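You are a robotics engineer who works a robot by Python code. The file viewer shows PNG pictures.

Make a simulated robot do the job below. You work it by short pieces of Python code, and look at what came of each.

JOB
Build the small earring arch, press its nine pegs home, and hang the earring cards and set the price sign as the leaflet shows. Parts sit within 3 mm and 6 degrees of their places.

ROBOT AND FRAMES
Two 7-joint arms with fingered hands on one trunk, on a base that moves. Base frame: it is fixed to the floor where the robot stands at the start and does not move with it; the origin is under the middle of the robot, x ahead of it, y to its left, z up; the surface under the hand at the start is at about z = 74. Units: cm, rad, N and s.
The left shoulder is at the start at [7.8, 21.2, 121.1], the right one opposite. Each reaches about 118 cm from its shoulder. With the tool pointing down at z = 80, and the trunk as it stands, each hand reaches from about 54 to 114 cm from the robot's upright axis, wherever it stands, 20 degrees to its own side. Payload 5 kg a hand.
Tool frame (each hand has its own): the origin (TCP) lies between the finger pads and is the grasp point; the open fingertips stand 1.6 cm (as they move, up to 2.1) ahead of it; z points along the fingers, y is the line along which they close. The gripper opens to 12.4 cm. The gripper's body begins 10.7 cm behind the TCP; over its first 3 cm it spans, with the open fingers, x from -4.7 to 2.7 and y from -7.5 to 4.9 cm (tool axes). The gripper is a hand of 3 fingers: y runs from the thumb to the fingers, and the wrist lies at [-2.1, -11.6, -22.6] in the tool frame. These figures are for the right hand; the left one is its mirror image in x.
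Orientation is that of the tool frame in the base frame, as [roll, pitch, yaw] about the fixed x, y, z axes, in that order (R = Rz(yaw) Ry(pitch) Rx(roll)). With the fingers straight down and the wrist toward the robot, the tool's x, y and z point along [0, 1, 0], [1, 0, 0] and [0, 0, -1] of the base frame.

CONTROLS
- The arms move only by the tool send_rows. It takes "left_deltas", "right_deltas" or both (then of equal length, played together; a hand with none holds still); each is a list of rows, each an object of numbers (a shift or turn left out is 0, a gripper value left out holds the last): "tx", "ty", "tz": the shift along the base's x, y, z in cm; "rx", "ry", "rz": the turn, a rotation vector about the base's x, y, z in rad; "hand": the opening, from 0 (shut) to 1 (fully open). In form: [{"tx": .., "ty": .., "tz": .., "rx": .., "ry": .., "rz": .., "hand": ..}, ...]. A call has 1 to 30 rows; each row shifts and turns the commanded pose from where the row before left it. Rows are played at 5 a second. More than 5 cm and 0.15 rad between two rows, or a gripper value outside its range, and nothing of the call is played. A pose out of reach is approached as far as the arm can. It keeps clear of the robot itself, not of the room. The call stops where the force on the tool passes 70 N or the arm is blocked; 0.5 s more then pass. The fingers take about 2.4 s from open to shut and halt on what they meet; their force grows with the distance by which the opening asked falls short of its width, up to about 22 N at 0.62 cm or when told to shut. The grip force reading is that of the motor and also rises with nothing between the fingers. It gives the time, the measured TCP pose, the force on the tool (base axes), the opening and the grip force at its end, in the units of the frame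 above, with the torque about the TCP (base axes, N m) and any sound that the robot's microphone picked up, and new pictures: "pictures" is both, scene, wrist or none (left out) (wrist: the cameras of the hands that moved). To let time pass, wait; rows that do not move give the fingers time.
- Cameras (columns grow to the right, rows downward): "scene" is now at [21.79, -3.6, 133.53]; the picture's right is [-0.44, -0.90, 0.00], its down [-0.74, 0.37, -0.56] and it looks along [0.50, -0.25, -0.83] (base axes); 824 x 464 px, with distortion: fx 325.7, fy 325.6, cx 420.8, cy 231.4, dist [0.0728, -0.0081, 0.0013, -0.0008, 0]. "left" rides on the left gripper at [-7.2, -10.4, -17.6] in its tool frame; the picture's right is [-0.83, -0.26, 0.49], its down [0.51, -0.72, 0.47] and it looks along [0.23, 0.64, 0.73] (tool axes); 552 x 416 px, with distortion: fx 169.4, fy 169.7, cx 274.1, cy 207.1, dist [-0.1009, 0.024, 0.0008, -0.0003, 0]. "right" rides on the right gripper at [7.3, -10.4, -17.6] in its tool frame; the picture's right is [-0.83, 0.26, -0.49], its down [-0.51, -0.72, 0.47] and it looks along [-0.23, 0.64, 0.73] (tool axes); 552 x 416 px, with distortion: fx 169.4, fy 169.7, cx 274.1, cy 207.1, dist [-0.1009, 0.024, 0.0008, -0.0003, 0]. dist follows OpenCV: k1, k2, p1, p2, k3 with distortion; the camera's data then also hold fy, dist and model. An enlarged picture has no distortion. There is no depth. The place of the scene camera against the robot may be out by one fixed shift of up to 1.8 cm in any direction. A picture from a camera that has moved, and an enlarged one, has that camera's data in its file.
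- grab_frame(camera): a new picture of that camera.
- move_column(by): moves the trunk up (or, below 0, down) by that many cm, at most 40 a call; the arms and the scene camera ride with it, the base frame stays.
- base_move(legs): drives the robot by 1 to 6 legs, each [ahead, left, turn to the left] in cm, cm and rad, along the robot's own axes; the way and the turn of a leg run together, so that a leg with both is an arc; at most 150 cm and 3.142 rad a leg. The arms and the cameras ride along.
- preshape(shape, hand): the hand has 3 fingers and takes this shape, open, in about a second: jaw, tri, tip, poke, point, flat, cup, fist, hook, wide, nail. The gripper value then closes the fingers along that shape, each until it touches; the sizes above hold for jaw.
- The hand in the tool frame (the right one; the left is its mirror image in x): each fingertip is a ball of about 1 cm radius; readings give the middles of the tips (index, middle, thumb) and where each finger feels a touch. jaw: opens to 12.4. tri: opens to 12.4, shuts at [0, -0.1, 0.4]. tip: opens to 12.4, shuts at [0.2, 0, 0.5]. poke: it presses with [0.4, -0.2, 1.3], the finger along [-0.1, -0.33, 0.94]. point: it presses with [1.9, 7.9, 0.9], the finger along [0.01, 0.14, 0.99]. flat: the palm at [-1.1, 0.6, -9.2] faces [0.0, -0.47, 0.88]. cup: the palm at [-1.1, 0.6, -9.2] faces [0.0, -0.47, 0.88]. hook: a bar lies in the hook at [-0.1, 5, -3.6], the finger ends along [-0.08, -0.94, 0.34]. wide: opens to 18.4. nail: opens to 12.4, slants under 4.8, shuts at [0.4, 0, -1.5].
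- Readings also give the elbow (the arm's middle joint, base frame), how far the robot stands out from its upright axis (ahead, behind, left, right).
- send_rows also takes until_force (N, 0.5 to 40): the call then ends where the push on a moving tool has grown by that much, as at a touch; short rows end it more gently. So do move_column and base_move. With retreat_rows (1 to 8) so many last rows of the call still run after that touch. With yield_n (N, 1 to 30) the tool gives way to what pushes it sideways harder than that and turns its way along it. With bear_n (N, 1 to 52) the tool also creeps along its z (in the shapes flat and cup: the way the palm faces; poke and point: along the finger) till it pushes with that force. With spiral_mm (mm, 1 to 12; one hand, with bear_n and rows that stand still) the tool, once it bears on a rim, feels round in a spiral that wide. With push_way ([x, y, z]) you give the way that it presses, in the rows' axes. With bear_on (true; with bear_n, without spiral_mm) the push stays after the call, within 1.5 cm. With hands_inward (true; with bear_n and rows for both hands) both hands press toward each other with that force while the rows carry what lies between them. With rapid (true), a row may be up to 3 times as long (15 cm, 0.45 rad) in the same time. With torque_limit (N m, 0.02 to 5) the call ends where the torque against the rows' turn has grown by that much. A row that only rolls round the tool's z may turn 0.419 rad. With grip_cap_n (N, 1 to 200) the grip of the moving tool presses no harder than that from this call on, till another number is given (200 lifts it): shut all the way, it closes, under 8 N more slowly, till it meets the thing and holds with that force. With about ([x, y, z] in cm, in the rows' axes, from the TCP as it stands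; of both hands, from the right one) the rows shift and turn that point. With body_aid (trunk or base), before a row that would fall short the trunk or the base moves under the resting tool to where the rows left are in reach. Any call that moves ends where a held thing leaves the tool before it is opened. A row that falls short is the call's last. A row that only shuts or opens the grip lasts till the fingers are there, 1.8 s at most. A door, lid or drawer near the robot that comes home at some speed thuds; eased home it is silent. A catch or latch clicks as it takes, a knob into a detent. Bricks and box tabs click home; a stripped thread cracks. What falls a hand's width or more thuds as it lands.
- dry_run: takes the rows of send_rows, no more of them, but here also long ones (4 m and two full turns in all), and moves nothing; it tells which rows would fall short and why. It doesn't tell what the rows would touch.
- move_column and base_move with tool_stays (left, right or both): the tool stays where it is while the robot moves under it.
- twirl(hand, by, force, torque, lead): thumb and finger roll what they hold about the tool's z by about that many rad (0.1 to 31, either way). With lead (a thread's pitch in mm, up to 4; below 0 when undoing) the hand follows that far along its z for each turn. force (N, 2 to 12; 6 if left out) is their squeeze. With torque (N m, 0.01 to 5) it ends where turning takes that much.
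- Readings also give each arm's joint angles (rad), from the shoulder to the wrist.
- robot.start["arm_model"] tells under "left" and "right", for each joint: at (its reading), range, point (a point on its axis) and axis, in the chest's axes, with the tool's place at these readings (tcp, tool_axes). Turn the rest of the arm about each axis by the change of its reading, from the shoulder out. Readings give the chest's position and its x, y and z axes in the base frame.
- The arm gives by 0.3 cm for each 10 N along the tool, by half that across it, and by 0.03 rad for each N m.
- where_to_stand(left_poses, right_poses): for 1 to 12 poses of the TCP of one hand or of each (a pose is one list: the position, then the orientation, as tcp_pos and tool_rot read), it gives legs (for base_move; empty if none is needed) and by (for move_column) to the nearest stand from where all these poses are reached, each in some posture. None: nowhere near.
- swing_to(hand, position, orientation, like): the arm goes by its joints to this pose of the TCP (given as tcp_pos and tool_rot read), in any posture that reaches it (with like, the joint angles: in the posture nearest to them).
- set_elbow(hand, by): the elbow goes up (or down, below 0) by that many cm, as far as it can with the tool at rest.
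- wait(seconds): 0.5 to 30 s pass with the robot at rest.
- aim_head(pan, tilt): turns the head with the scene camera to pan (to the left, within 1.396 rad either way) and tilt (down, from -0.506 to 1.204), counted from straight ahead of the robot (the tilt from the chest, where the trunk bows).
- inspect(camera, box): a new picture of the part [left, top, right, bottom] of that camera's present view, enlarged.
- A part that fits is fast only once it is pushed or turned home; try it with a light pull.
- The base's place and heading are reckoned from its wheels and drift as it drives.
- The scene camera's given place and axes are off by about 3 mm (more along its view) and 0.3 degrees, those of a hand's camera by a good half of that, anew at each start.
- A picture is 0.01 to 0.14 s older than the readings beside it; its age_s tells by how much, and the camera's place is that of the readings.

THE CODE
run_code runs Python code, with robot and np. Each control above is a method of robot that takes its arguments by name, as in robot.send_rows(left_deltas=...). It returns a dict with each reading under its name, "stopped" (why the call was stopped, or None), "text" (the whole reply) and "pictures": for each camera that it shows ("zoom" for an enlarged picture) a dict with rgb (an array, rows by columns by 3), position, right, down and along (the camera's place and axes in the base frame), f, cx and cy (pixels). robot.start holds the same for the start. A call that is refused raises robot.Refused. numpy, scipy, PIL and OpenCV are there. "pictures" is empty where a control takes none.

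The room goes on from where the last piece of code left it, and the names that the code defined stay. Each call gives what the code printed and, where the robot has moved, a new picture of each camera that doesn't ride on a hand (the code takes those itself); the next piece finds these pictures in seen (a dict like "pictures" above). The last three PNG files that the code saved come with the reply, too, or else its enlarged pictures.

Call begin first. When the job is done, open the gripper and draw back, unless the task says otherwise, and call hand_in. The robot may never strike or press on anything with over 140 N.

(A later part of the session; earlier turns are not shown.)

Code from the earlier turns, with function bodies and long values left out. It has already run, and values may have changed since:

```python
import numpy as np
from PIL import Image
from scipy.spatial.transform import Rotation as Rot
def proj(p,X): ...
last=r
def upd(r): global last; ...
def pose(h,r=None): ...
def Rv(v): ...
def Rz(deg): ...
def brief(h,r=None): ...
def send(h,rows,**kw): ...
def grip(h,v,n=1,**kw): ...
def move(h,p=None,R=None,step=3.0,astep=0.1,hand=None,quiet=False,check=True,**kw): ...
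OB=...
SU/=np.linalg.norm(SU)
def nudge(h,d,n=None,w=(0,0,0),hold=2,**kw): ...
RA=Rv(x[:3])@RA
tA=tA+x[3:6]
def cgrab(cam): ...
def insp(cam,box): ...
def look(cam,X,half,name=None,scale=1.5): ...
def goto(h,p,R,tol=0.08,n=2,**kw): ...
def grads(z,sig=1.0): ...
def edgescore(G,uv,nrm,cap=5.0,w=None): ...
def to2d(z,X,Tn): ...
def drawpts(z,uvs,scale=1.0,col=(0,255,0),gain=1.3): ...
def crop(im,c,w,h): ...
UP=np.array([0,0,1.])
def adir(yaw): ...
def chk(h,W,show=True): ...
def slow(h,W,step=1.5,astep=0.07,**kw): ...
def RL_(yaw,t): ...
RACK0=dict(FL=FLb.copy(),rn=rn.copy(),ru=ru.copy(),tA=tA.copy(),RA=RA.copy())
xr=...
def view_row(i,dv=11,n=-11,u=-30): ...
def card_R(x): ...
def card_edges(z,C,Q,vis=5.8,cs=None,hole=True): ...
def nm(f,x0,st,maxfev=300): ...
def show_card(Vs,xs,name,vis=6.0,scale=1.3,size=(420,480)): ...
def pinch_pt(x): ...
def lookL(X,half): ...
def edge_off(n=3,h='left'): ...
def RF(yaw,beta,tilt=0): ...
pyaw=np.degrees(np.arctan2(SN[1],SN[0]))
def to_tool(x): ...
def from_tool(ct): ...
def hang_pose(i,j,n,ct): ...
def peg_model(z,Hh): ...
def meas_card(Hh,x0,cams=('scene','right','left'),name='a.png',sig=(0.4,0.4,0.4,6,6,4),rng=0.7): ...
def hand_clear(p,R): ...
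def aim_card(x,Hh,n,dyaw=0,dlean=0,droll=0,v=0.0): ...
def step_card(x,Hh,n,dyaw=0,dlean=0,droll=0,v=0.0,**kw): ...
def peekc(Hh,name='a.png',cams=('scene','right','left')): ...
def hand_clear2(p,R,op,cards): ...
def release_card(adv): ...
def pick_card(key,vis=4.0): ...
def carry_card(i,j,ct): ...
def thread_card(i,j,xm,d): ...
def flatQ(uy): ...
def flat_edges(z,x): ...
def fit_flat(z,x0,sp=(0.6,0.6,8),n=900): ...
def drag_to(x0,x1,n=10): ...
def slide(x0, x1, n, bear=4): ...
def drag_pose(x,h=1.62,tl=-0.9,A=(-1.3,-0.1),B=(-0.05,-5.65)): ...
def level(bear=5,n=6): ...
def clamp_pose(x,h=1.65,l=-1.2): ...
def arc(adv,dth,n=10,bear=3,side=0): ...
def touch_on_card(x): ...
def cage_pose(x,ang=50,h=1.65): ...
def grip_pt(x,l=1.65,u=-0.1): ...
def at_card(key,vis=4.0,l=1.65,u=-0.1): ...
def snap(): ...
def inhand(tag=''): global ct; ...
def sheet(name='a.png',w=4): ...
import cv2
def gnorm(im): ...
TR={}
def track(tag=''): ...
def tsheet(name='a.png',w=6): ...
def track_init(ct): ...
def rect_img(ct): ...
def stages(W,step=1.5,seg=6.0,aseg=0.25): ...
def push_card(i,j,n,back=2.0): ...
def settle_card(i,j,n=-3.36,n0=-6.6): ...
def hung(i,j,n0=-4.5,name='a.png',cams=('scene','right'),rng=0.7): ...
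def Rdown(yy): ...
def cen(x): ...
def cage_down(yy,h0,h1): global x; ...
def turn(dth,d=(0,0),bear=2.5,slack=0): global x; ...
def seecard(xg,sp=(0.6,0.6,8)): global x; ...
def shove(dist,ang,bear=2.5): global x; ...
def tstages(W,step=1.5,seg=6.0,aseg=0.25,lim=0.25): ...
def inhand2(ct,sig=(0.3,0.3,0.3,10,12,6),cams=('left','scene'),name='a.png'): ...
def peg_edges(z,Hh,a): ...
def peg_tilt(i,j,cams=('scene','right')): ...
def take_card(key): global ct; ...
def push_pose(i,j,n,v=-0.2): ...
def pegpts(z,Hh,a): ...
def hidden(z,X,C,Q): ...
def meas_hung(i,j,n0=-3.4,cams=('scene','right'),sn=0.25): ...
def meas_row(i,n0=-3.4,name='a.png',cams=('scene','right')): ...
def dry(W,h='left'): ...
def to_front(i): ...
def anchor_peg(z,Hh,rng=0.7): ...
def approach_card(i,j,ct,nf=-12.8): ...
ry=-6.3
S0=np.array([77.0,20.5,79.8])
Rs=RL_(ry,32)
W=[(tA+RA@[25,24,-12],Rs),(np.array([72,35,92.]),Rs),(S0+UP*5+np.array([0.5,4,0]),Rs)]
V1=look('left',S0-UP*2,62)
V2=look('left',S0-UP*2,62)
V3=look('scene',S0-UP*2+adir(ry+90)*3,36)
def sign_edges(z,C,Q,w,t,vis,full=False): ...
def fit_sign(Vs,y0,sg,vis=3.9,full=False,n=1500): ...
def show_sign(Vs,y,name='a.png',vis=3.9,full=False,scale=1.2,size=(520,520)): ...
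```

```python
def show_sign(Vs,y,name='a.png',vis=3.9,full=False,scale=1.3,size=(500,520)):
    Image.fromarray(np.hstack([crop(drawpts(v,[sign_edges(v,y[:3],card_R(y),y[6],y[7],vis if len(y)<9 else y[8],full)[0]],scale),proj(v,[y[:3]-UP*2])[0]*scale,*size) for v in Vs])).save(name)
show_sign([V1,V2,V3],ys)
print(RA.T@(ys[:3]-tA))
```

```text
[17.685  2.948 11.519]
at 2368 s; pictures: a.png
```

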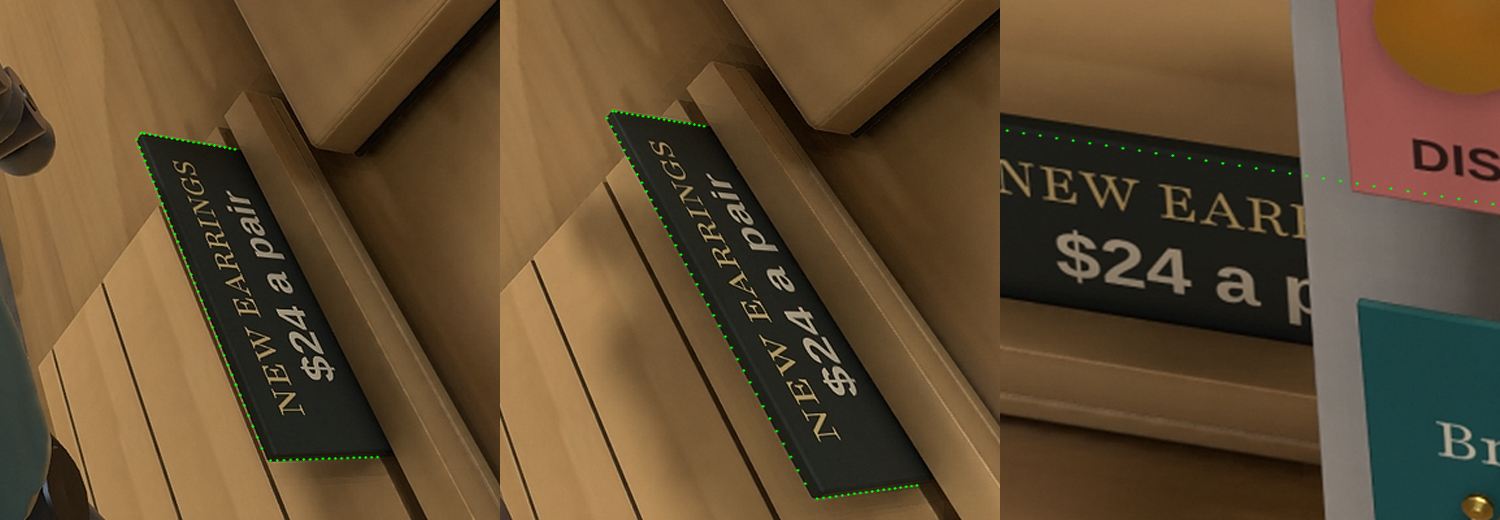

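```python
Rs=RL_(ys[3],32);PS=np.array([-0.02,-0.05,0.33]);Gs=ys[:3]-UP*1.15
r=goto('left',Gs+UP*3.2-Rs@PS,Rs,step=1.0,until_force=2.5)
r=goto('left',Gs-Rs@PS,Rs,step=0.35,until_force=2.0);brief('left');print((pose('left')[0]+Rs@PS-Gs).round(2))
zl=look('left',Gs,100,'a.png',1.8);zs=look('scene',Gs+adir(ry+90)*4,36,'b.png',1.0)
```

```text
L p[77.78 20.98 78.53] rot[ 3.14  -0.554 -0.102] F[-0.1, 0.8, 0.5] M[-0.02, -0.03, 0.0] op11.2 gf0.1 q[ 1.78  0.78 -1.48  1.43  1.83 -0.66 -1.45]
[ 0.06 -0.   -0.08]
at 2378 s; pictures: scene, a.png, b.png
```

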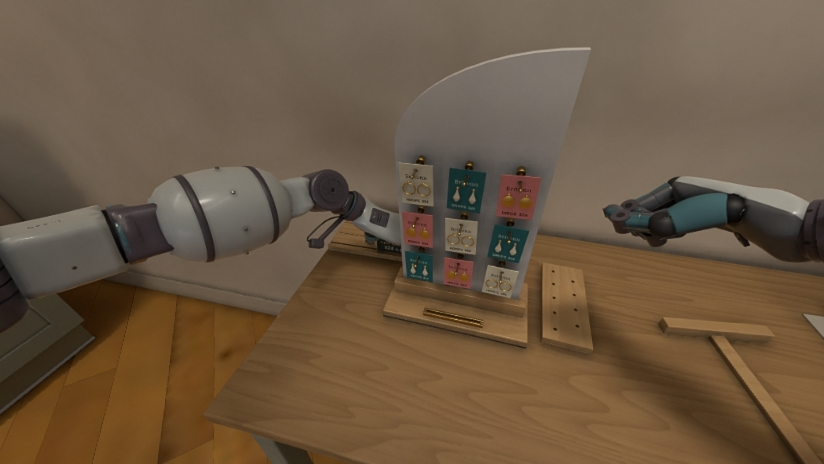

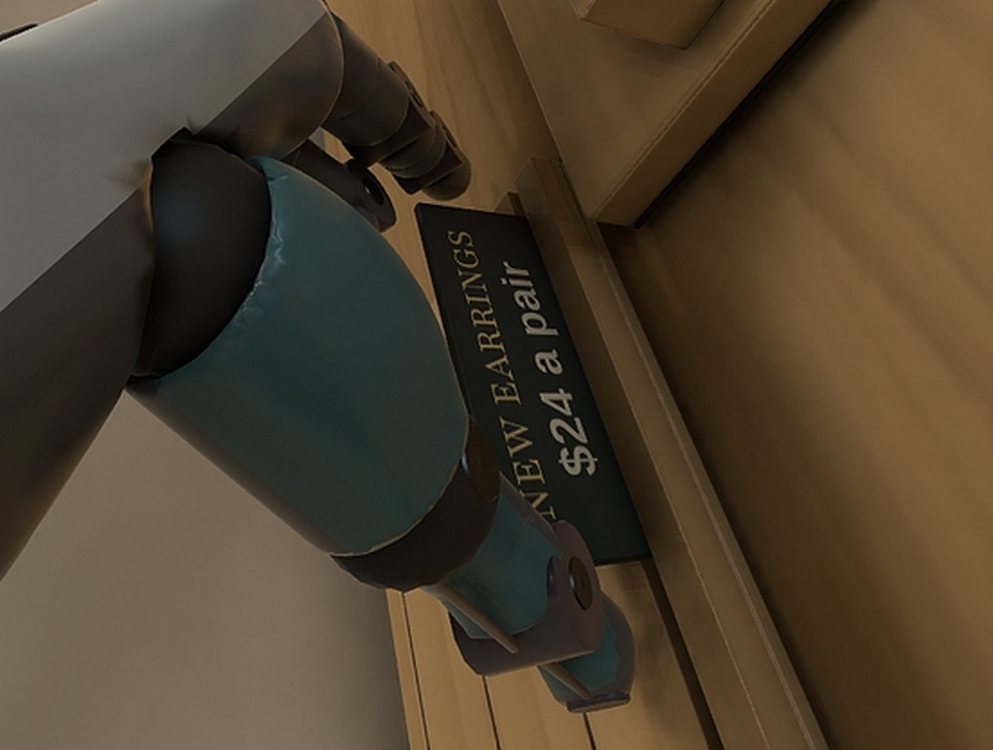

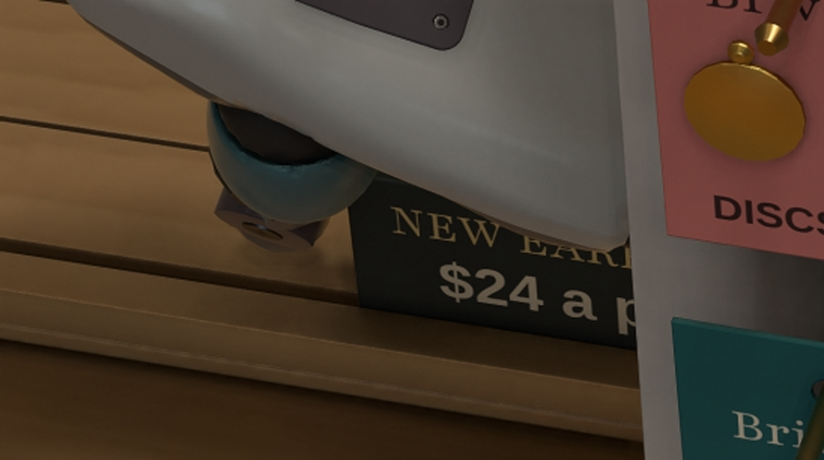

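```python
r=send('left',[{'hand':0.92},{},{'hand':0.86},{},{},{'hand':0.81},{},{},{},{}],grip_cap_n=4);brief('left');print(r['left_fingertips'])
def touch_on(y):
    p,R=pose('left');Q=card_R(y);return [None if t is None else (Q.T@(p+R@np.array(t)-y[:3])).round(2) for t in last.get('left_touch',[None]*3)],[(Q.T@(p+R@np.array(last['left_fingertips'][k])-y[:3])).round(2) for k in (0,2)]
print(touch_on(ys))
upd(robot.wait(seconds=3));brief('left');print(touch_on(ys))
zl=look('left',Gs,100,'a.png',1.8)
```

```text
L p[77.77 20.98 78.56] rot[ 3.14  -0.554 -0.102] F[0.2, -0.6, -0.4] M[-0.02, -0.02, 0.0] op10.76 gf4.1 q[ 1.78  0.78 -1.48  1.43  1.83 -0.66 -1.44] left_touch:[[0.02, 5.37, 0.02], None, [0.17, -5.61, 0.09]]
[[0.05, 6.23, 0.42], [1.26, -0.33, -6.59], [0.02, -6.53, 0.41]]
([array([-5.42, -0.89, -0.07]), None, array([ 5.56, -0.94,  0.08])], [array([-6.28, -1.2 ,  0.17]), array([ 6.48, -1.29,  0.12])])
L p[77.77 20.97 78.56] rot[ 3.14  -0.554 -0.102] F[0.4, -0.2, -0.8] M[0.01, 0.06, -0.01] op10.76 gf4.1 q[ 1.78  0.78 -1.48  1.43  1.83 -0.66 -1.44] left_touch:[[0.01, 5.4, 0.01], None, [0.11, -5.57, 0.04]]
([array([-5.46, -0.88, -0.08]), None, array([ 5.51, -0.92,  0.  ])], [array([-6.29, -1.2 ,  0.17]), array([ 6.47, -1.29,  0.12])])
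at 2386 s; pictures: scene, a.png
```

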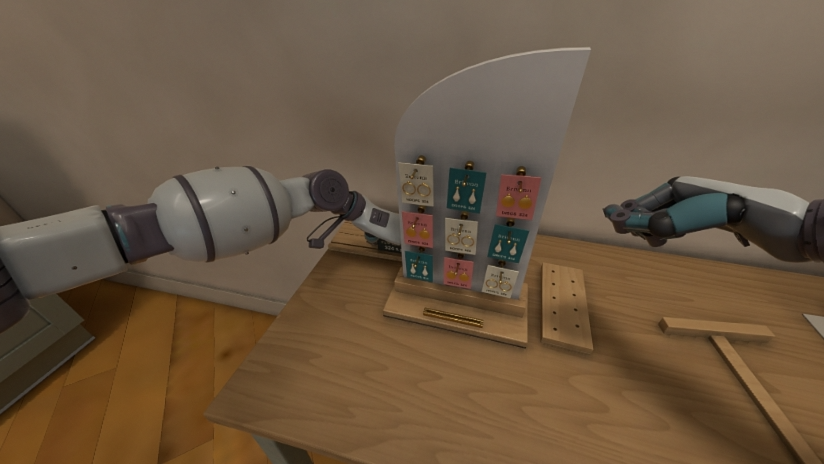

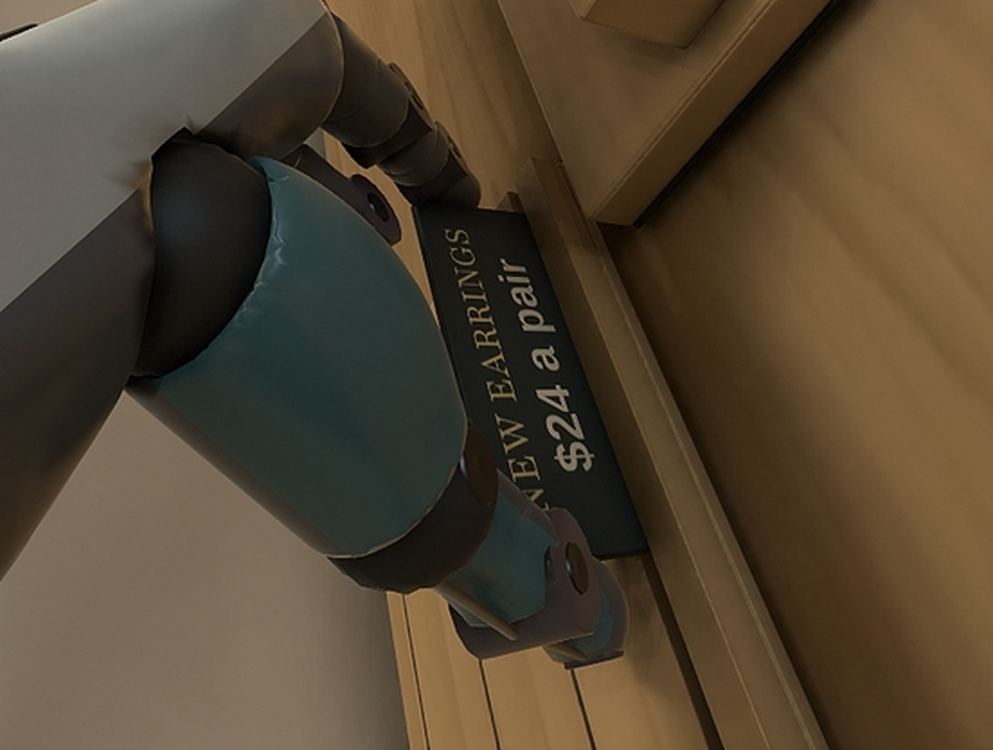

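```python
p,R=pose('left');cs_=(R.T@(ys[:3]-p),R.T@card_R(ys))
u_,v_=proj(cgrab('left'),[ys[:3]-UP*2])[0];SB=[round(u_)-60,round(v_)-45,round(u_)+60,round(v_)+45]
def sign_track(init=False):
    z=insp('left',SB)
    if init:
        p,R=pose('left');C=p+R@cs_[0];Q=R@cs_[1];a=np.arange(6.5,-6.5,-0.04);b=np.arange(1.0,-6.0,-0.04);A,B=np.meshgrid(a,b);X=C+A.reshape(-1,1)*Q[:,0]+B.reshape(-1,1)*Q[:,1]-0.16*Q[:,2]
        TR['suv']=proj(z,X).astype(np.float32).reshape(A.shape+(2,));TR['sims']=[]
    im=cv2.remap(z['rgb'],TR['suv'][...,0],TR['suv'][...,1],cv2.INTER_LINEAR);g=gnorm(im);TR['sims'].append(im)
    if init: TR['sref']=g
    out=[]
    for (a0,a1) in [(2.8,0.3),(-1.5,-4.5)]:
        i0,i1=int(1.7/0.04),int(4.5/0.04);j0,j1=int((6.5-a0)/0.04),int((6.5-a1)/0.04);S=cv2.matchTemplate(g,TR['sref'][i0:i1,j0:j1],cv2.TM_CCOEFF_NORMED);_,mx,_,(j,i)=cv2.minMaxLoc(S);out.append((round(-(j-j0)*0.04,2),round(-(i-i0)*0.04,2),round(mx,2)))
    print(last['t'],pose('left')[0].round(1),out,last['left_opening'],last.get('left_touch'),last['left_wrist_force'],last['stopped'] or '');return out
def ssheet(name='a.png',w=4):
    L=TR['sims'];L=L+[L[0]*0]*((-len(L))%w);Image.fromarray(np.clip(np.vstack([np.hstack(L[i:i+w]) for i in range(0,len(L),w)])*1.6,0,255).astype(np.uint8)).save(name)
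sign_track(True)
r=nudge('left',[0,0,0.5],n=3,hold=1);sign_track()
for k in range(2): upd(robot.wait(seconds=5));sign_track()
ssheet()
```

```text
2385.6 [77.8 21.  78.6] [(0.0, 0.0, 1.0), (0.0, 0.0, 1.0)] 10.76 [[0.01, 5.4, 0.01], None, [0.11, -5.57, 0.04]] [0.4, -0.2, -0.8] 
2386.6 [77.8 21.  79.1] [(0.0, 0.0, 1.0), (0.0, 0.0, 0.99)] 10.76 [[-0.03, 5.52, 0.05], None, [0.15, -5.48, -0.04]] [-0.2, -0.3, -0.3] 
2391.6 [77.8 21.  79. ] [(0.0, 0.04, 0.99), (0.0, 0.04, 0.97)] 10.81 [[-0.03, 5.43, 0.04], None, [0.07, -5.61, -0.13]] [0.1, 0.4, -0.2] 
2396.6 [77.8 21.  79. ] [(0.0, 0.04, 0.99), (0.0, 0.0, 0.98)] 10.82 [[-0.07, 5.42, -0.06], None, [0.11, -5.61, -0.14]] [0.6, -0.9, -0.3]
at 2397 s; pictures: scene, a.png
```

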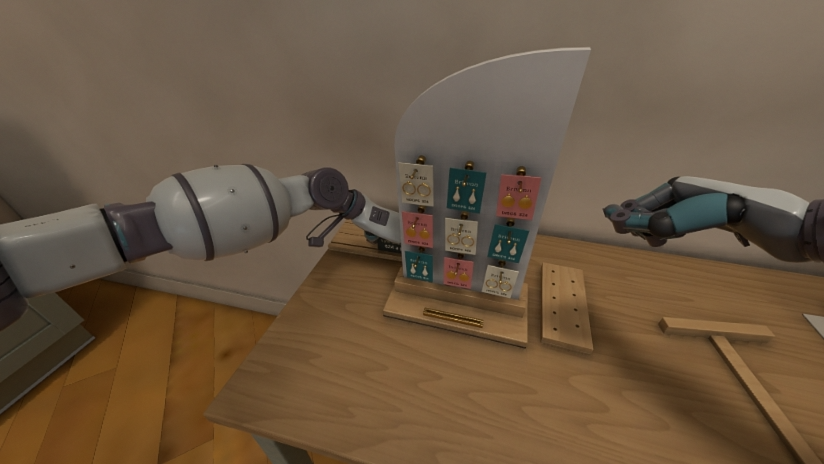

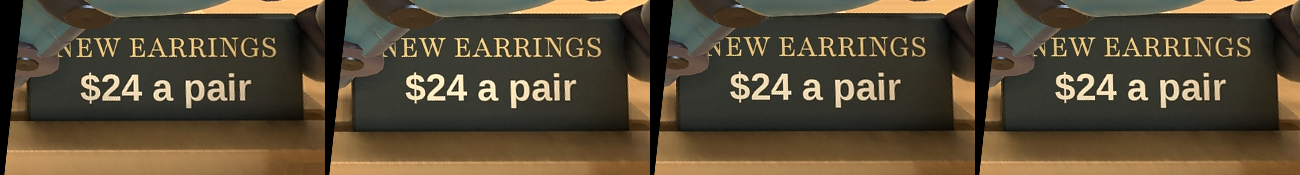

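```python
TR['sims']=TR['sims'][-1:]
def sstages(W,seg=5.0,step=1.2):
    for p1,R1 in W:
        p0,R0=pose('left');w=Rot.from_matrix(R1@R0.T).as_rotvec();n=int(np.ceil(max(np.linalg.norm(p1-p0)/seg,1e-3)))
        for s in np.linspace(0,1,n+1)[1:]:
            r=move('left',p0+(p1-p0)*s,Rv(w*s)@R0,step=step,astep=0.06,quiet=True,check=False);o=sign_track()
            if r['stopped'] or not r.get('left_touch') or max(abs(o[0][0]),abs(o[0][1]))>0.5: ssheet();return False
    ssheet();return True
r=nudge('left',[0,0,1.2],n=6,hold=1);sign_track();p,R=pose('left')
Rhold=Rz(pyaw-ys[3])@R
W=[(np.array([78,22,82.3]),R),(np.array([78,31.5,82.3]),R),(np.array([56,31.5,82.3]),Rhold),(tA+RA@[0,6.0,-10],Rhold),(tA+RA@[0,4.2,-6],Rhold)];chk('left',W)
print(sstages(W[:3]))
```

```text
2398.3 [77.7 21.  80.4] [(0.0, 0.04, 0.99), (0.0, 0.0, 0.99)] 10.82 [[0.0, 5.37, 0.0], None, [0.06, -5.65, 0.02]] [0.1, -0.4, -0.1] 
[ 1.82  0.81 -1.47  1.45  1.83 -0.71 -1.43] 0.0 {'table': (8.0, 'pip'), 'panel': (3.1, 'knuck'), 'pegs': (6.0, 'knuck', 0)}
[ 1.77  0.9  -1.4   1.4   1.96 -0.79 -1.63] 0.0 {'table': (9.5, 'pip'), 'panel': (4.3, 'knuck'), 'pegs': (7.9, 'knuck', 0)}
[ 1.71  1.28 -1.48  2.02  1.76 -0.6  -1.37] 0.0 {'table': (9.5, 'pip'), 'panel': (6.4, 'pip'), 'pegs': (10.6, 'pip', 0)}
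[ 1.69  0.85 -1.46  2.12  1.03 -0.73 -0.52] 0.0 {'table': (9.5, 'pip'), 'panel': (10.0, 'pip'), 'pegs': (4.7, 'pip', 1)}
[ 1.7   0.8  -1.47  2.    1.09 -0.69 -0.61] 0.0 {'table': (7.7, 'pip'), 'panel': (6.0, 'pip'), 'pegs': (2.0, 'knuck', 1)}
2399.1 [78.  22.  82.3] [(0.0, 0.04, 0.99), (0.0, 0.0, 0.99)] 10.82 [[-0.02, 5.44, -0.05], None, [0.1, -5.53, -0.05]] [0.8, 0.1, -1.7] 
2400.4 [77.9 26.7 82.1] [(0.0, 0.04, 0.99), (0.0, 0.0, 0.99)] 10.82 [[-0.06, 5.41, -0.02], None, [0.08, -5.55, 0.0]] [0.6, 0.0, 0.3] 
2401.6 [78.2 31.6 82.3] [(0.0, -0.04, 0.99), (0.0, 0.0, 0.98)] 10.81 [[-0.07, 5.53, -0.08], None, [0.02, -5.55, -0.03]] [0.6, 0.4, -0.1] 
2402.9 [73.5 31.5 82.3] [(0.0, -0.04, 0.99), (0.0, 0.0, 0.98)] 10.81 [[-0.01, 5.51, -0.01], None, [0.0, -5.56, -0.01]] [-0.2, 0.1, 0.3] 
2404.0 [69.4 31.5 82.4] [(0.0, 0.04, 0.99), (0.0, 0.0, 0.99)] 10.82 [[-0.02, 5.47, -0.01], None, [0.07, -5.5, 0.0]] [-0.1, 0.1, 0.5] 
2405.4 [65.1 31.5 82.3] [(0.0, 0.04, 0.99), (0.0, 0.0, 0.99)] 10.82 [[0.02, 5.53, 0.03], None, [0.06, -5.44, 0.01]] [0.0, -1.1, -0.9] 
2406.6 [60.3 31.6 82.2] [(0.0, 0.04, 0.98), (0.0, 0.0, 0.99)] 10.82 [[-0.03, 5.46, 0.01], None, [0.13, -5.43, 0.04]] [0.2, -0.3, -0.4] 
2407.9 [55.8 31.4 82.4] [(0.04, 0.04, 0.98), (0.0, 0.0, 0.99)] 10.82 [[-0.05, 5.46, -0.05], None, [0.09, -5.56, 0.02]] [-1.6, 0.3, 0.4] 
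True
at 2408 s; pictures: scene, a.png
```

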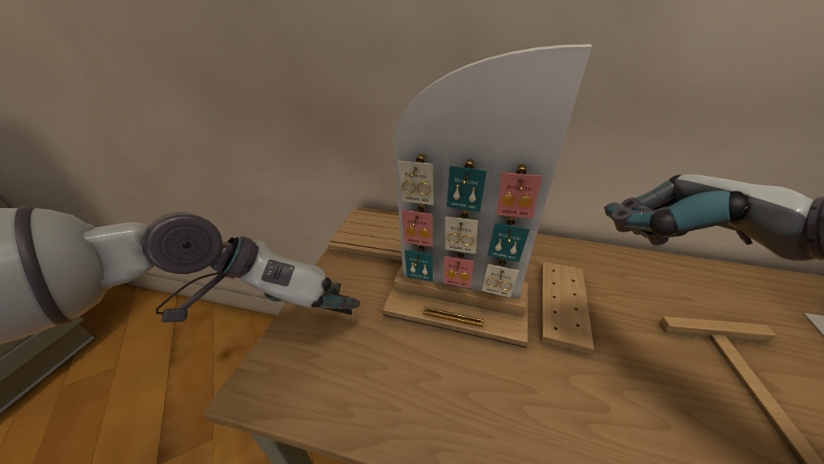

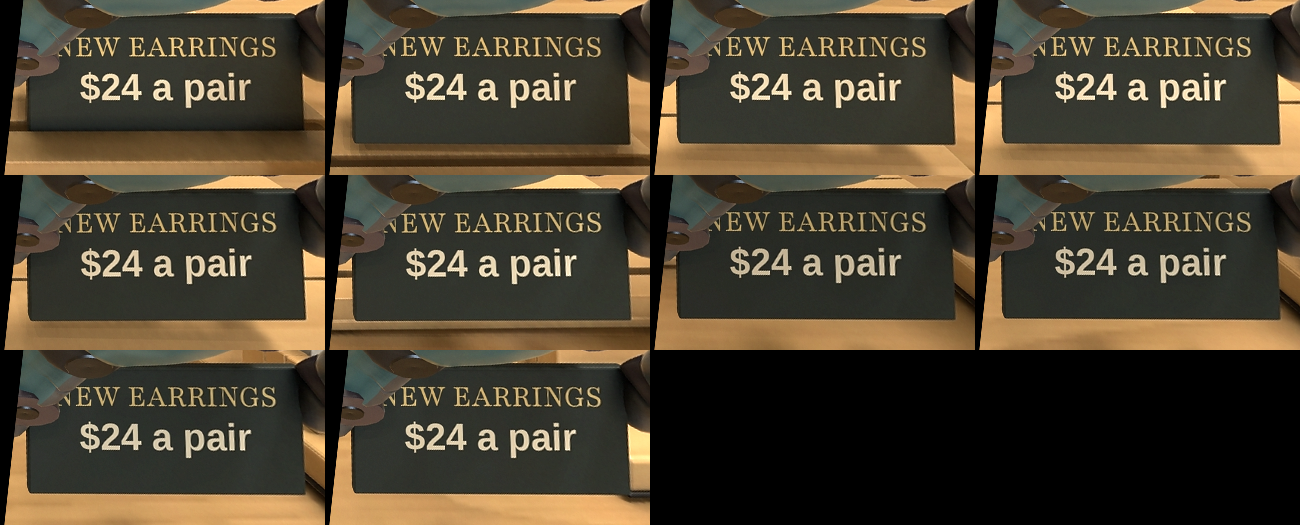

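```python
slow('right',[view_row(0,8,-14,-30)],3.5,0.1)
HC=tA+RA@[0,0.65,-5.8];print(HC)
Hs=look('scene',HC,42,'a.png',1.5);Hr=look('right',HC,46,'b.png',1.8)
```

```text
R p[ 56.33 -14.63  80.98] rot[-3.082 -0.876  1.441] F[0.4, 0.0, 0.6] M[-0.03, -0.03, 0.01] op11.89 gf0.1 q[ 1.76  1.24 -1.72  2.    0.9  -0.19  1.52]
[58.355  5.839 76.942]
at 2410 s; pictures: scene, a.png, b.png
```

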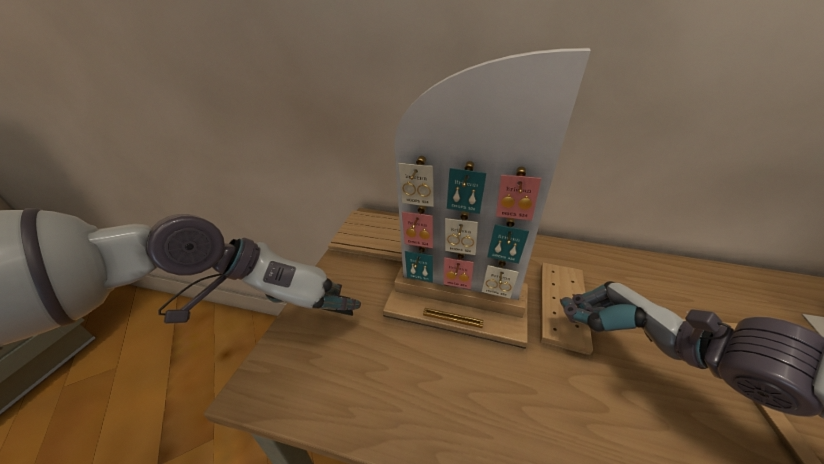

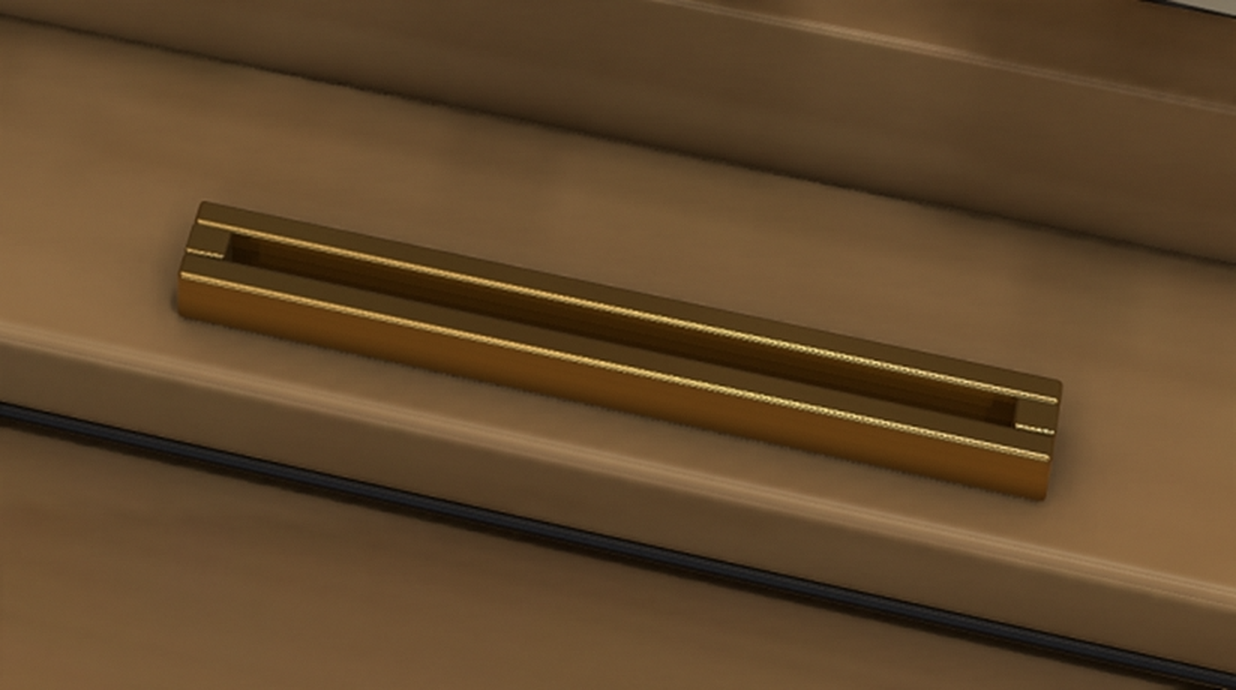

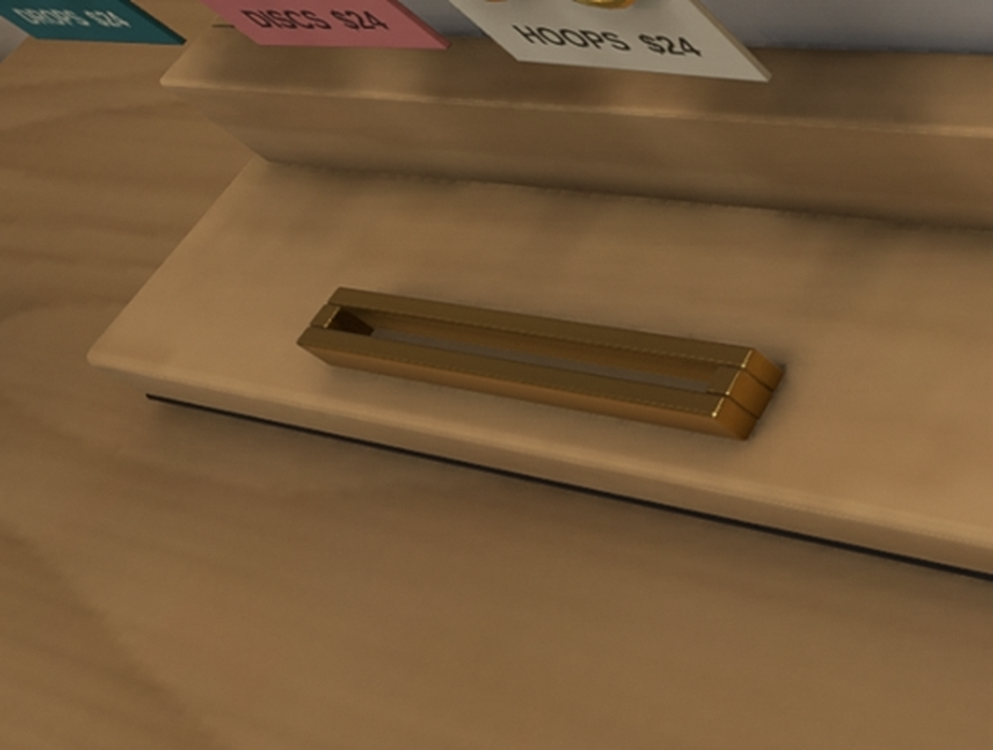

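```python
from scipy.optimize import least_squares as lsq
def hpts(y):
    Q=card_R([0,0,0,y[3],0,0]);L,Wd,l,w,h=y[4:9];C=y[:3];P=lambda u,v,n:C+Q@[u,v,n]
    return dict(bl=P(L/2,0,Wd/2),br=P(-L/2,0,Wd/2),fr=P(-L/2,0,-Wd/2),fl=P(L/2,0,-Wd/2),flb=P(L/2,-h,-Wd/2),frb=P(-L/2,-h,-Wd/2),brb=P(-L/2,-h,Wd/2),sbl=P(l/2,0,w/2),sbr=P(-l/2,0,w/2),sfr=P(-l/2,0,-w/2),sfl=P(l/2,0,-w/2))
obs=[(Hs,1.5,dict(bl=(200,200),br=(1064,381),fr=(1050,458),fl=(181,275),flb=(177,316),frb=(1045,501),sbl=(230,229),sbr=(1017,394),sfr=(1015,429),sfl=(224,260))),(Hr,1.8,dict(bl=(338,286),br=(754,348),fr=(716,419),fl=(297,343),frb=(747,439),brb=(786,367),flb=(328,363),sbl=(341,305),sfl=(324,328)))]
def res(y):
    P=hpts(y);o=[]
    for k,(z,s,d) in enumerate(obs):
        sh=0 if k==1 else z['right']*y[9]+z['down']*y[10]
        for n_,uv in d.items(): o+=list((proj(z,[P[n_]+sh])[0]+0.5)*s-0.5-np.array(uv))
    return np.r_[o,y[9:11]*15]
s_=lsq(res,np.r_[HC,pyaw,12.4,1.45,11.3,0.55,1.0,0,0]);yh=s_.x;print(yh.round(2),np.abs(s_.fun).max().round(1),RA.T@(yh[:3]-tA),pyaw)
TR['sims']=TR['sims'][-1:]
print(sstages([(tA+RA@[10,6.0,-10],Rhold),(tA+RA@[0,6.0,-9],Rhold),(tA+RA@[0,5.9,-6.0],Rhold)]))
Cq=pose('left')[0]-UP*3.5
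Sl=look('left',Cq,90,'a.png',1.8);Sr=look('right',Cq,50,'b.png',1.6)
```

```text
[58.44  5.82 77.36 -7.71 12.36  1.37 11.25  0.56  0.91 -0.07  0.04] 4.4 [-0.012  1.066 -5.709] -7.806304929661625
2411.5 [56.  27.7 82.2] [(0.04, 0.04, 0.99), (0.04, 0.0, 0.99)] 10.92 [[-0.04, 5.46, -0.01], None, [0.1, -5.62, -0.05]] [-0.4, 0.0, 0.4] 
2412.6 [55.5 23.9 82.2] [(0.04, 0.04, 0.99), (0.04, 0.0, 0.99)] 10.92 [[0.03, 5.44, 0.0], None, [0.24, -5.57, -0.04]] [0.3, 0.1, -1.0] 
2413.8 [55.7 20.3 82.4] [(0.04, 0.04, 0.99), (0.04, 0.0, 0.99)] 10.92 [[0.0, 5.42, 0.02], None, [0.13, -5.59, 0.08]] [0.5, -0.3, -0.6] 
2414.9 [55.5 16.3 82.1] [(0.04, 0.04, 0.99), (0.04, 0.0, 0.99)] 10.92 [[0.05, 5.43, 0.02], None, [0.22, -5.57, -0.05]] [0.3, 0.4, -1.1] 
2416.1 [55.3 12.8 82.1] [(0.04, 0.04, 0.99), (0.04, 0.0, 0.99)] 10.92 [[0.0, 5.44, 0.03], None, [0.24, -5.51, 0.03]] [0.7, -0.5, -0.3] 
2417.1 [55.2  9.6 82.4] [(0.0, -0.04, 0.99), (0.0, 0.0, 0.98)] 10.88 [[-0.02, 5.46, 0.08], None, [0.16, -5.48, 0.06]] [-0.2, -0.7, -0.8] 
2418.2 [55.3  6.3 82.2] [(0.0, -0.04, 0.99), (0.0, 0.0, 0.98)] 10.88 [[0.02, 5.51, 0.01], None, [0.14, -5.5, 0.06]] [-0.3, 0.3, -0.4] 
2419.2 [58.   6.  82.1] [(0.04, 0.04, 0.99), (0.04, 0.0, 0.98)] 10.9 [[0.07, 5.46, 0.03], None, [0.07, -5.53, 0.05]] [0.2, 0.2, -0.6] 
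True
at 2419 s; pictures: scene, a.png, b.png
```

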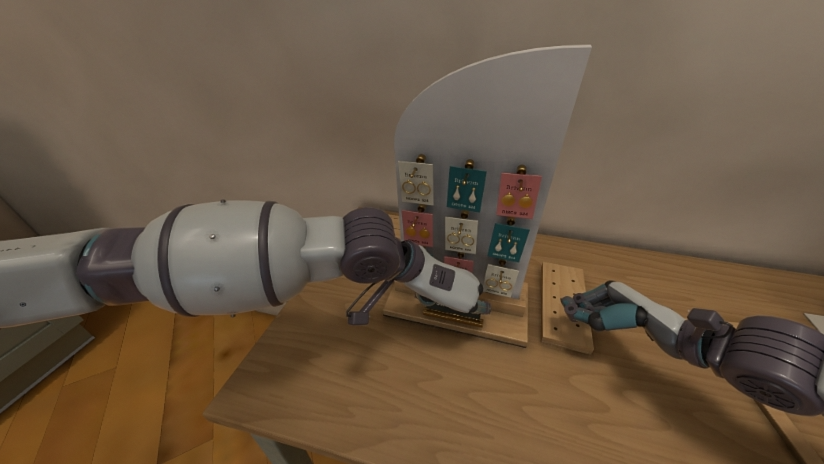

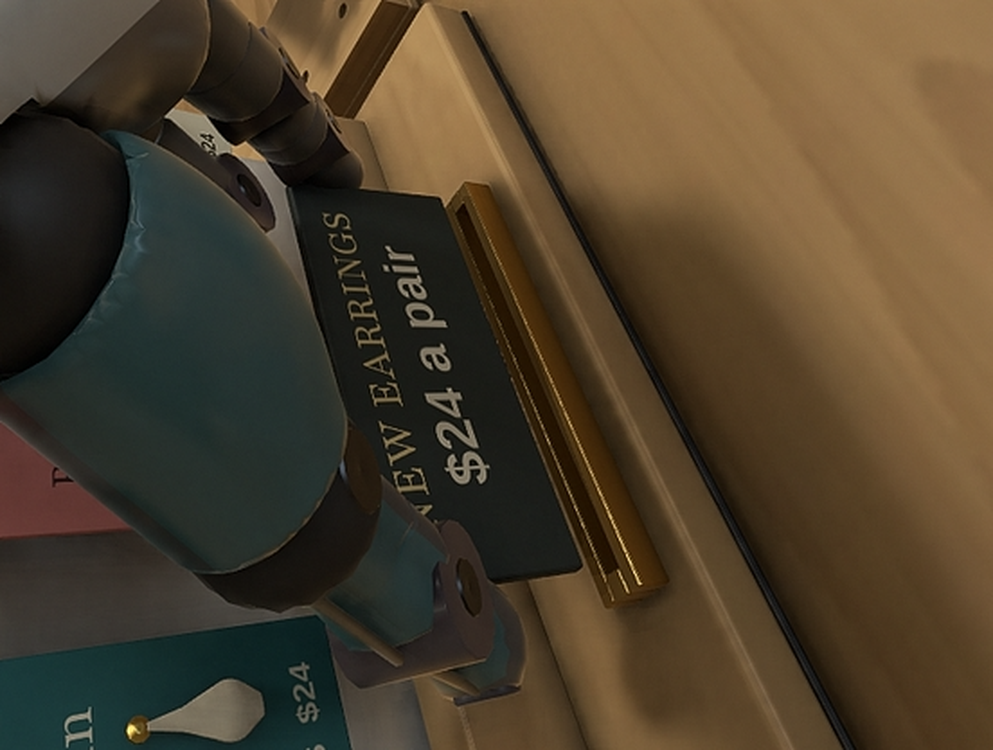

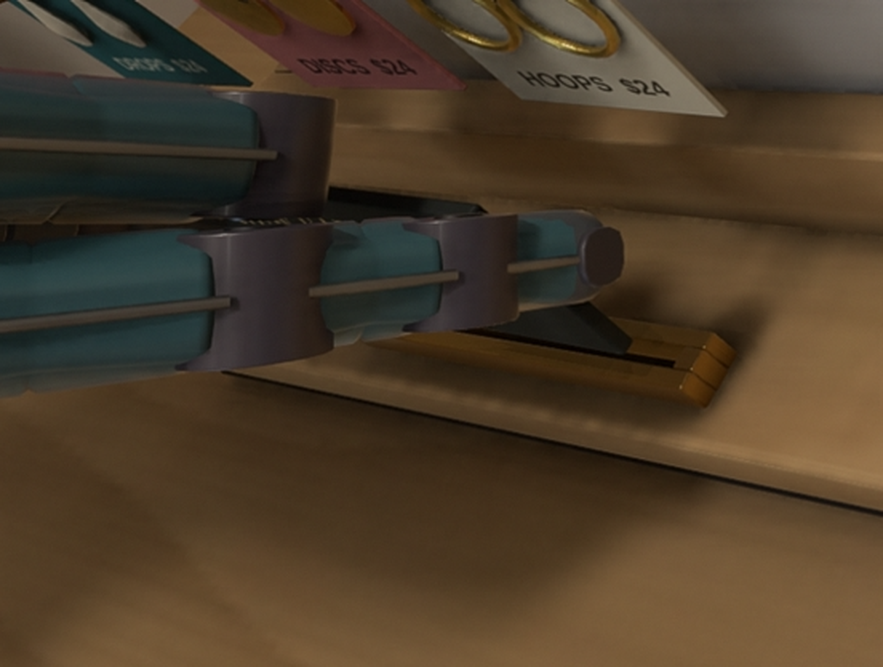

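```python
Cq=yh[:3]+UP*0.5
Sl=look('left',Cq+SU*1.0,62,'a.png',2.0);Sr=look('right',Cq-SU*3,30,'b.png',1.8);Ss=look('scene',Cq,38,'c.png',1.5)
```

```text
at 2419 s; pictures: a.png, b.png, c.png
```

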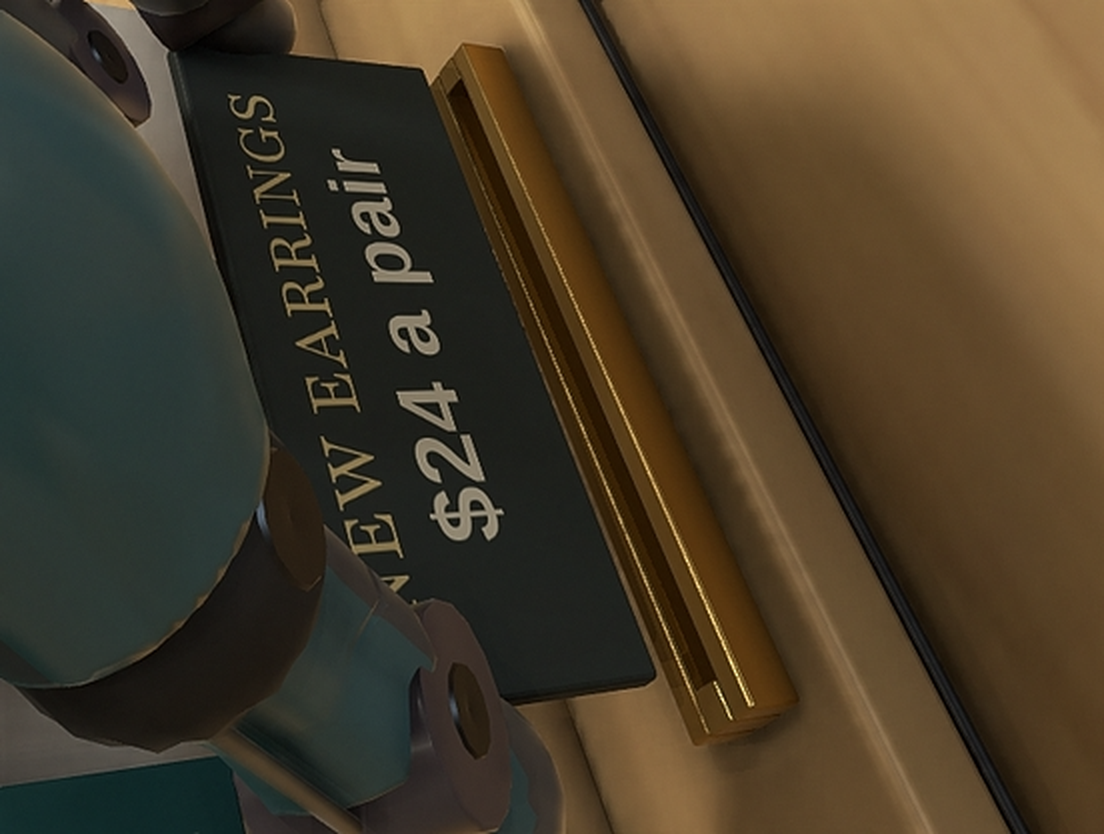

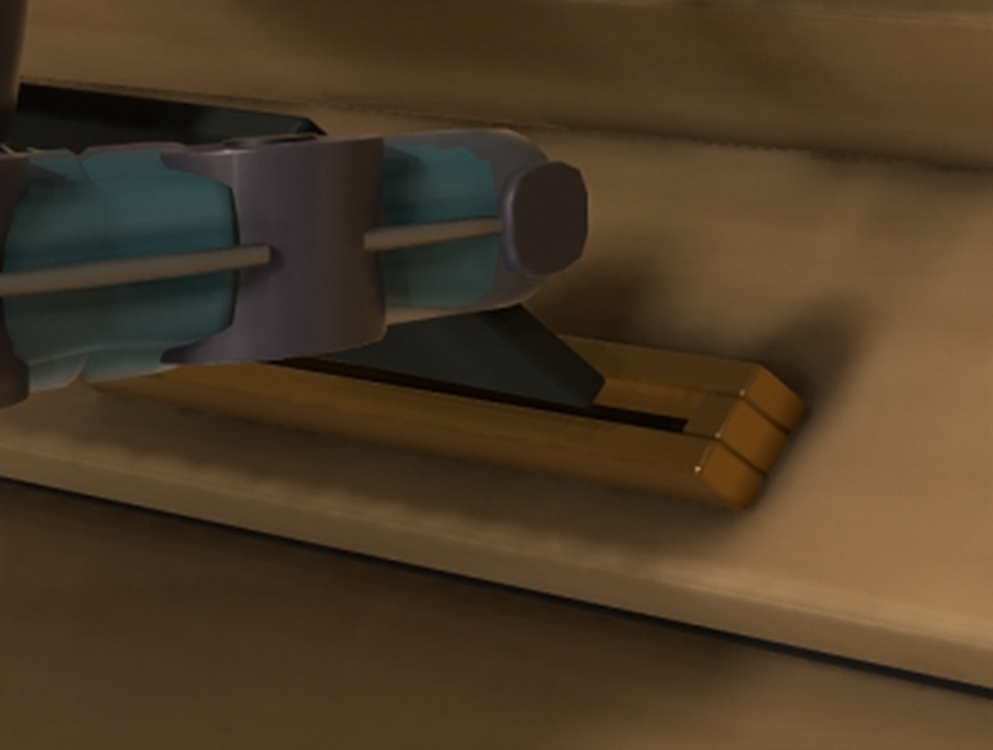

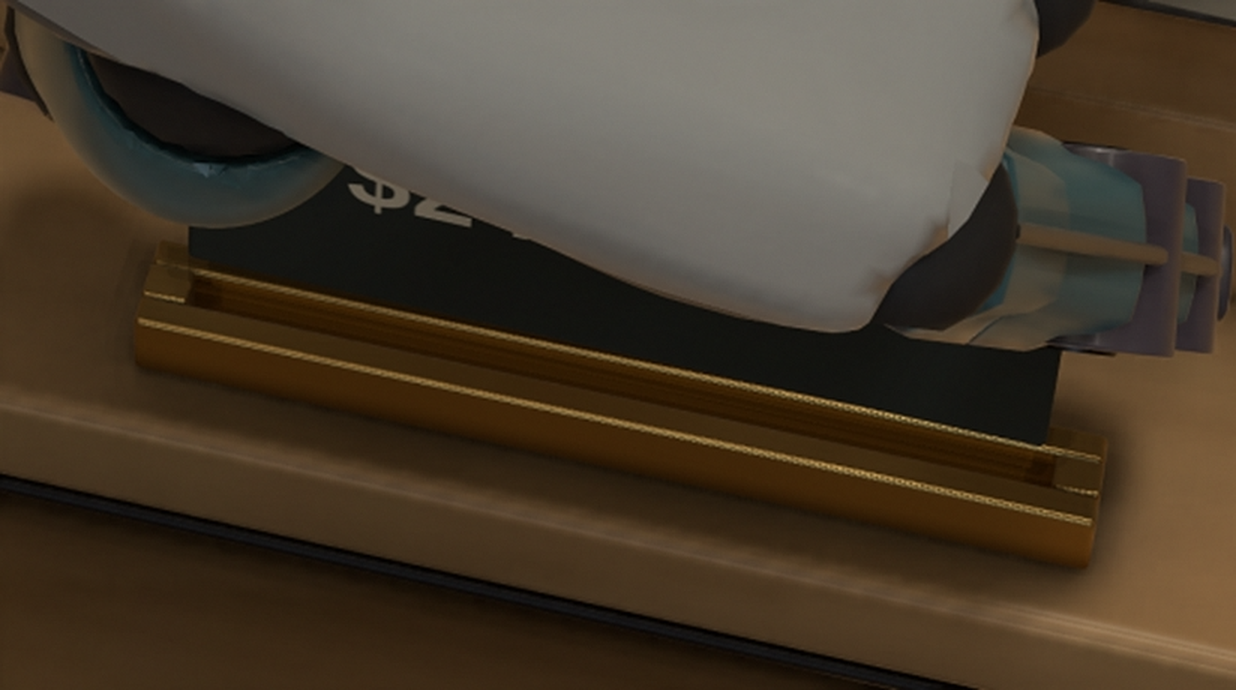

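```python
def spts(y):
    Q=card_R(y);w,h,t=y[6:9];P=lambda u,v,n:y[:3]+Q@[u*w/2,v*h,n*t/2]
    return dict(FBR=P(-1,0,-1),FBL=P(1,0,-1),BBR=P(-1,0,1),BBL=P(1,0,1),BTR=P(-1,1,1))
def fit_rel(obs,y0):
    HP=hpts(yh)
    def res(y):
        P={**HP,**spts(y)};o=[]
        for k,(z,s,d) in enumerate(obs):
            sh=z['right']*y[9+3*k]+z['down']*y[10+3*k]+z['along']*y[11+3*k]
            for n_,uv in d.items(): o+=list((proj(z,[P[n_]+sh])[0]+0.5)*s-0.5-np.array(uv))
        return np.r_[o,y[9:]*8,(y[6:9]-[11.0,4.9,0.32])*[20,10,60],(y[3:6]-y0[3:6])*0.5]
    s=lsq(res,np.r_[y0,11.0,4.9,0.32,np.zeros(3*len(obs))]);y=s.x;Qh=card_R([0,0,0,yh[3],0,0])
    print('bottom centre rel slot u,v,n',(Qh.T@(y[:3]-yh[:3])).round(2),'yaw',round(y[3]-yh[3],2),'lean',round(y[4],1),'roll',round(y[5],2),'size',y[6:9].round(2),'shifts',y[9:].round(2),'res',np.abs(s.fun).max().round(1),np.sqrt((s.fun**2).mean()).round(1));return y
obs2=[(Sl,2.0,dict(bl=(694,745),fr=(462,44),br=(431,86),frb=(502,48),flb=(798,703),sbl=(692,692),sfl=(714,680),sfr=(460,78),sbr=(447,96),FBR=(421,68),FBL=(656,677),BTR=(168,54))),
 (Sr,1.8,dict(br=(761,364),fr=(699,479),frb=(747,510),brb=(806,405),sbr=(704,391),sfr=(684,432),BBR=(605,381),FBR=(590,407),BTR=(309,118))),
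 (Ss,1.5,dict(bl=(161,241),br=(1108,436),fr=(1093,524),fl=(138,321),flb=(134,366),frb=(1088,569),sfl=(185,304),sfr=(1053,487),FBL=(190,258),FBR=(1046,446)))]
yb=fit_rel(obs2,np.r_[yh[:3]+UP*0.8,pyaw,0,0])
```

```text
bottom centre rel slot u,v,n [ 0.05  1.19 -0.34] yaw -0.86 lean 2.7 roll 0.01 size [10.97  4.91  0.32] shifts [ 0.29 -0.04  0.05  0.05 -0.01 -0.16 -0.05  0.08  0.13] res 5.2 1.5
at 2419 s; pictures: none, as the robot has not moved
```

```python
Qh=card_R([0,0,0,yh[3],0,0])
def sign_step(yb,v,dyaw,dlean):
    p,R=pose('left');Q=Rz(dyaw)@Rv(Qh[:,0]*np.radians(dlean));pn_=yh[:3]+UP*v+Q@(p-yb[:3]);w=Rot.from_matrix(Q).as_rotvec()
    r=nudge('left',pn_-p,w=w,n=5,hold=2,until_force=2.5);brief('left')
sign_step(yb,0.4,0.86,-2.2)
Cq=yh[:3]+UP*0.3
Sl=look('left',Cq+SU*1.0,62,'a.png',2.0);Sr=look('right',Cq-SU*3,30,'b.png',1.8);Ss=look('scene',Cq,38,'c.png',1.5)
```

```text
L p[58.12  5.71 81.29] rot[-3.14  -0.594 -0.119] F[0.0, -0.7, -1.4] M[-0.03, -0.01, 0.0] op10.9 gf4.1 q[ 1.74  0.81 -1.51  2.04  1.   -0.67 -0.52] left_touch:[[0.04, 5.51, -0.02], None, [0.05, -5.54, -0.02]]
at 2421 s; pictures: scene, a.png, b.png, c.png
```

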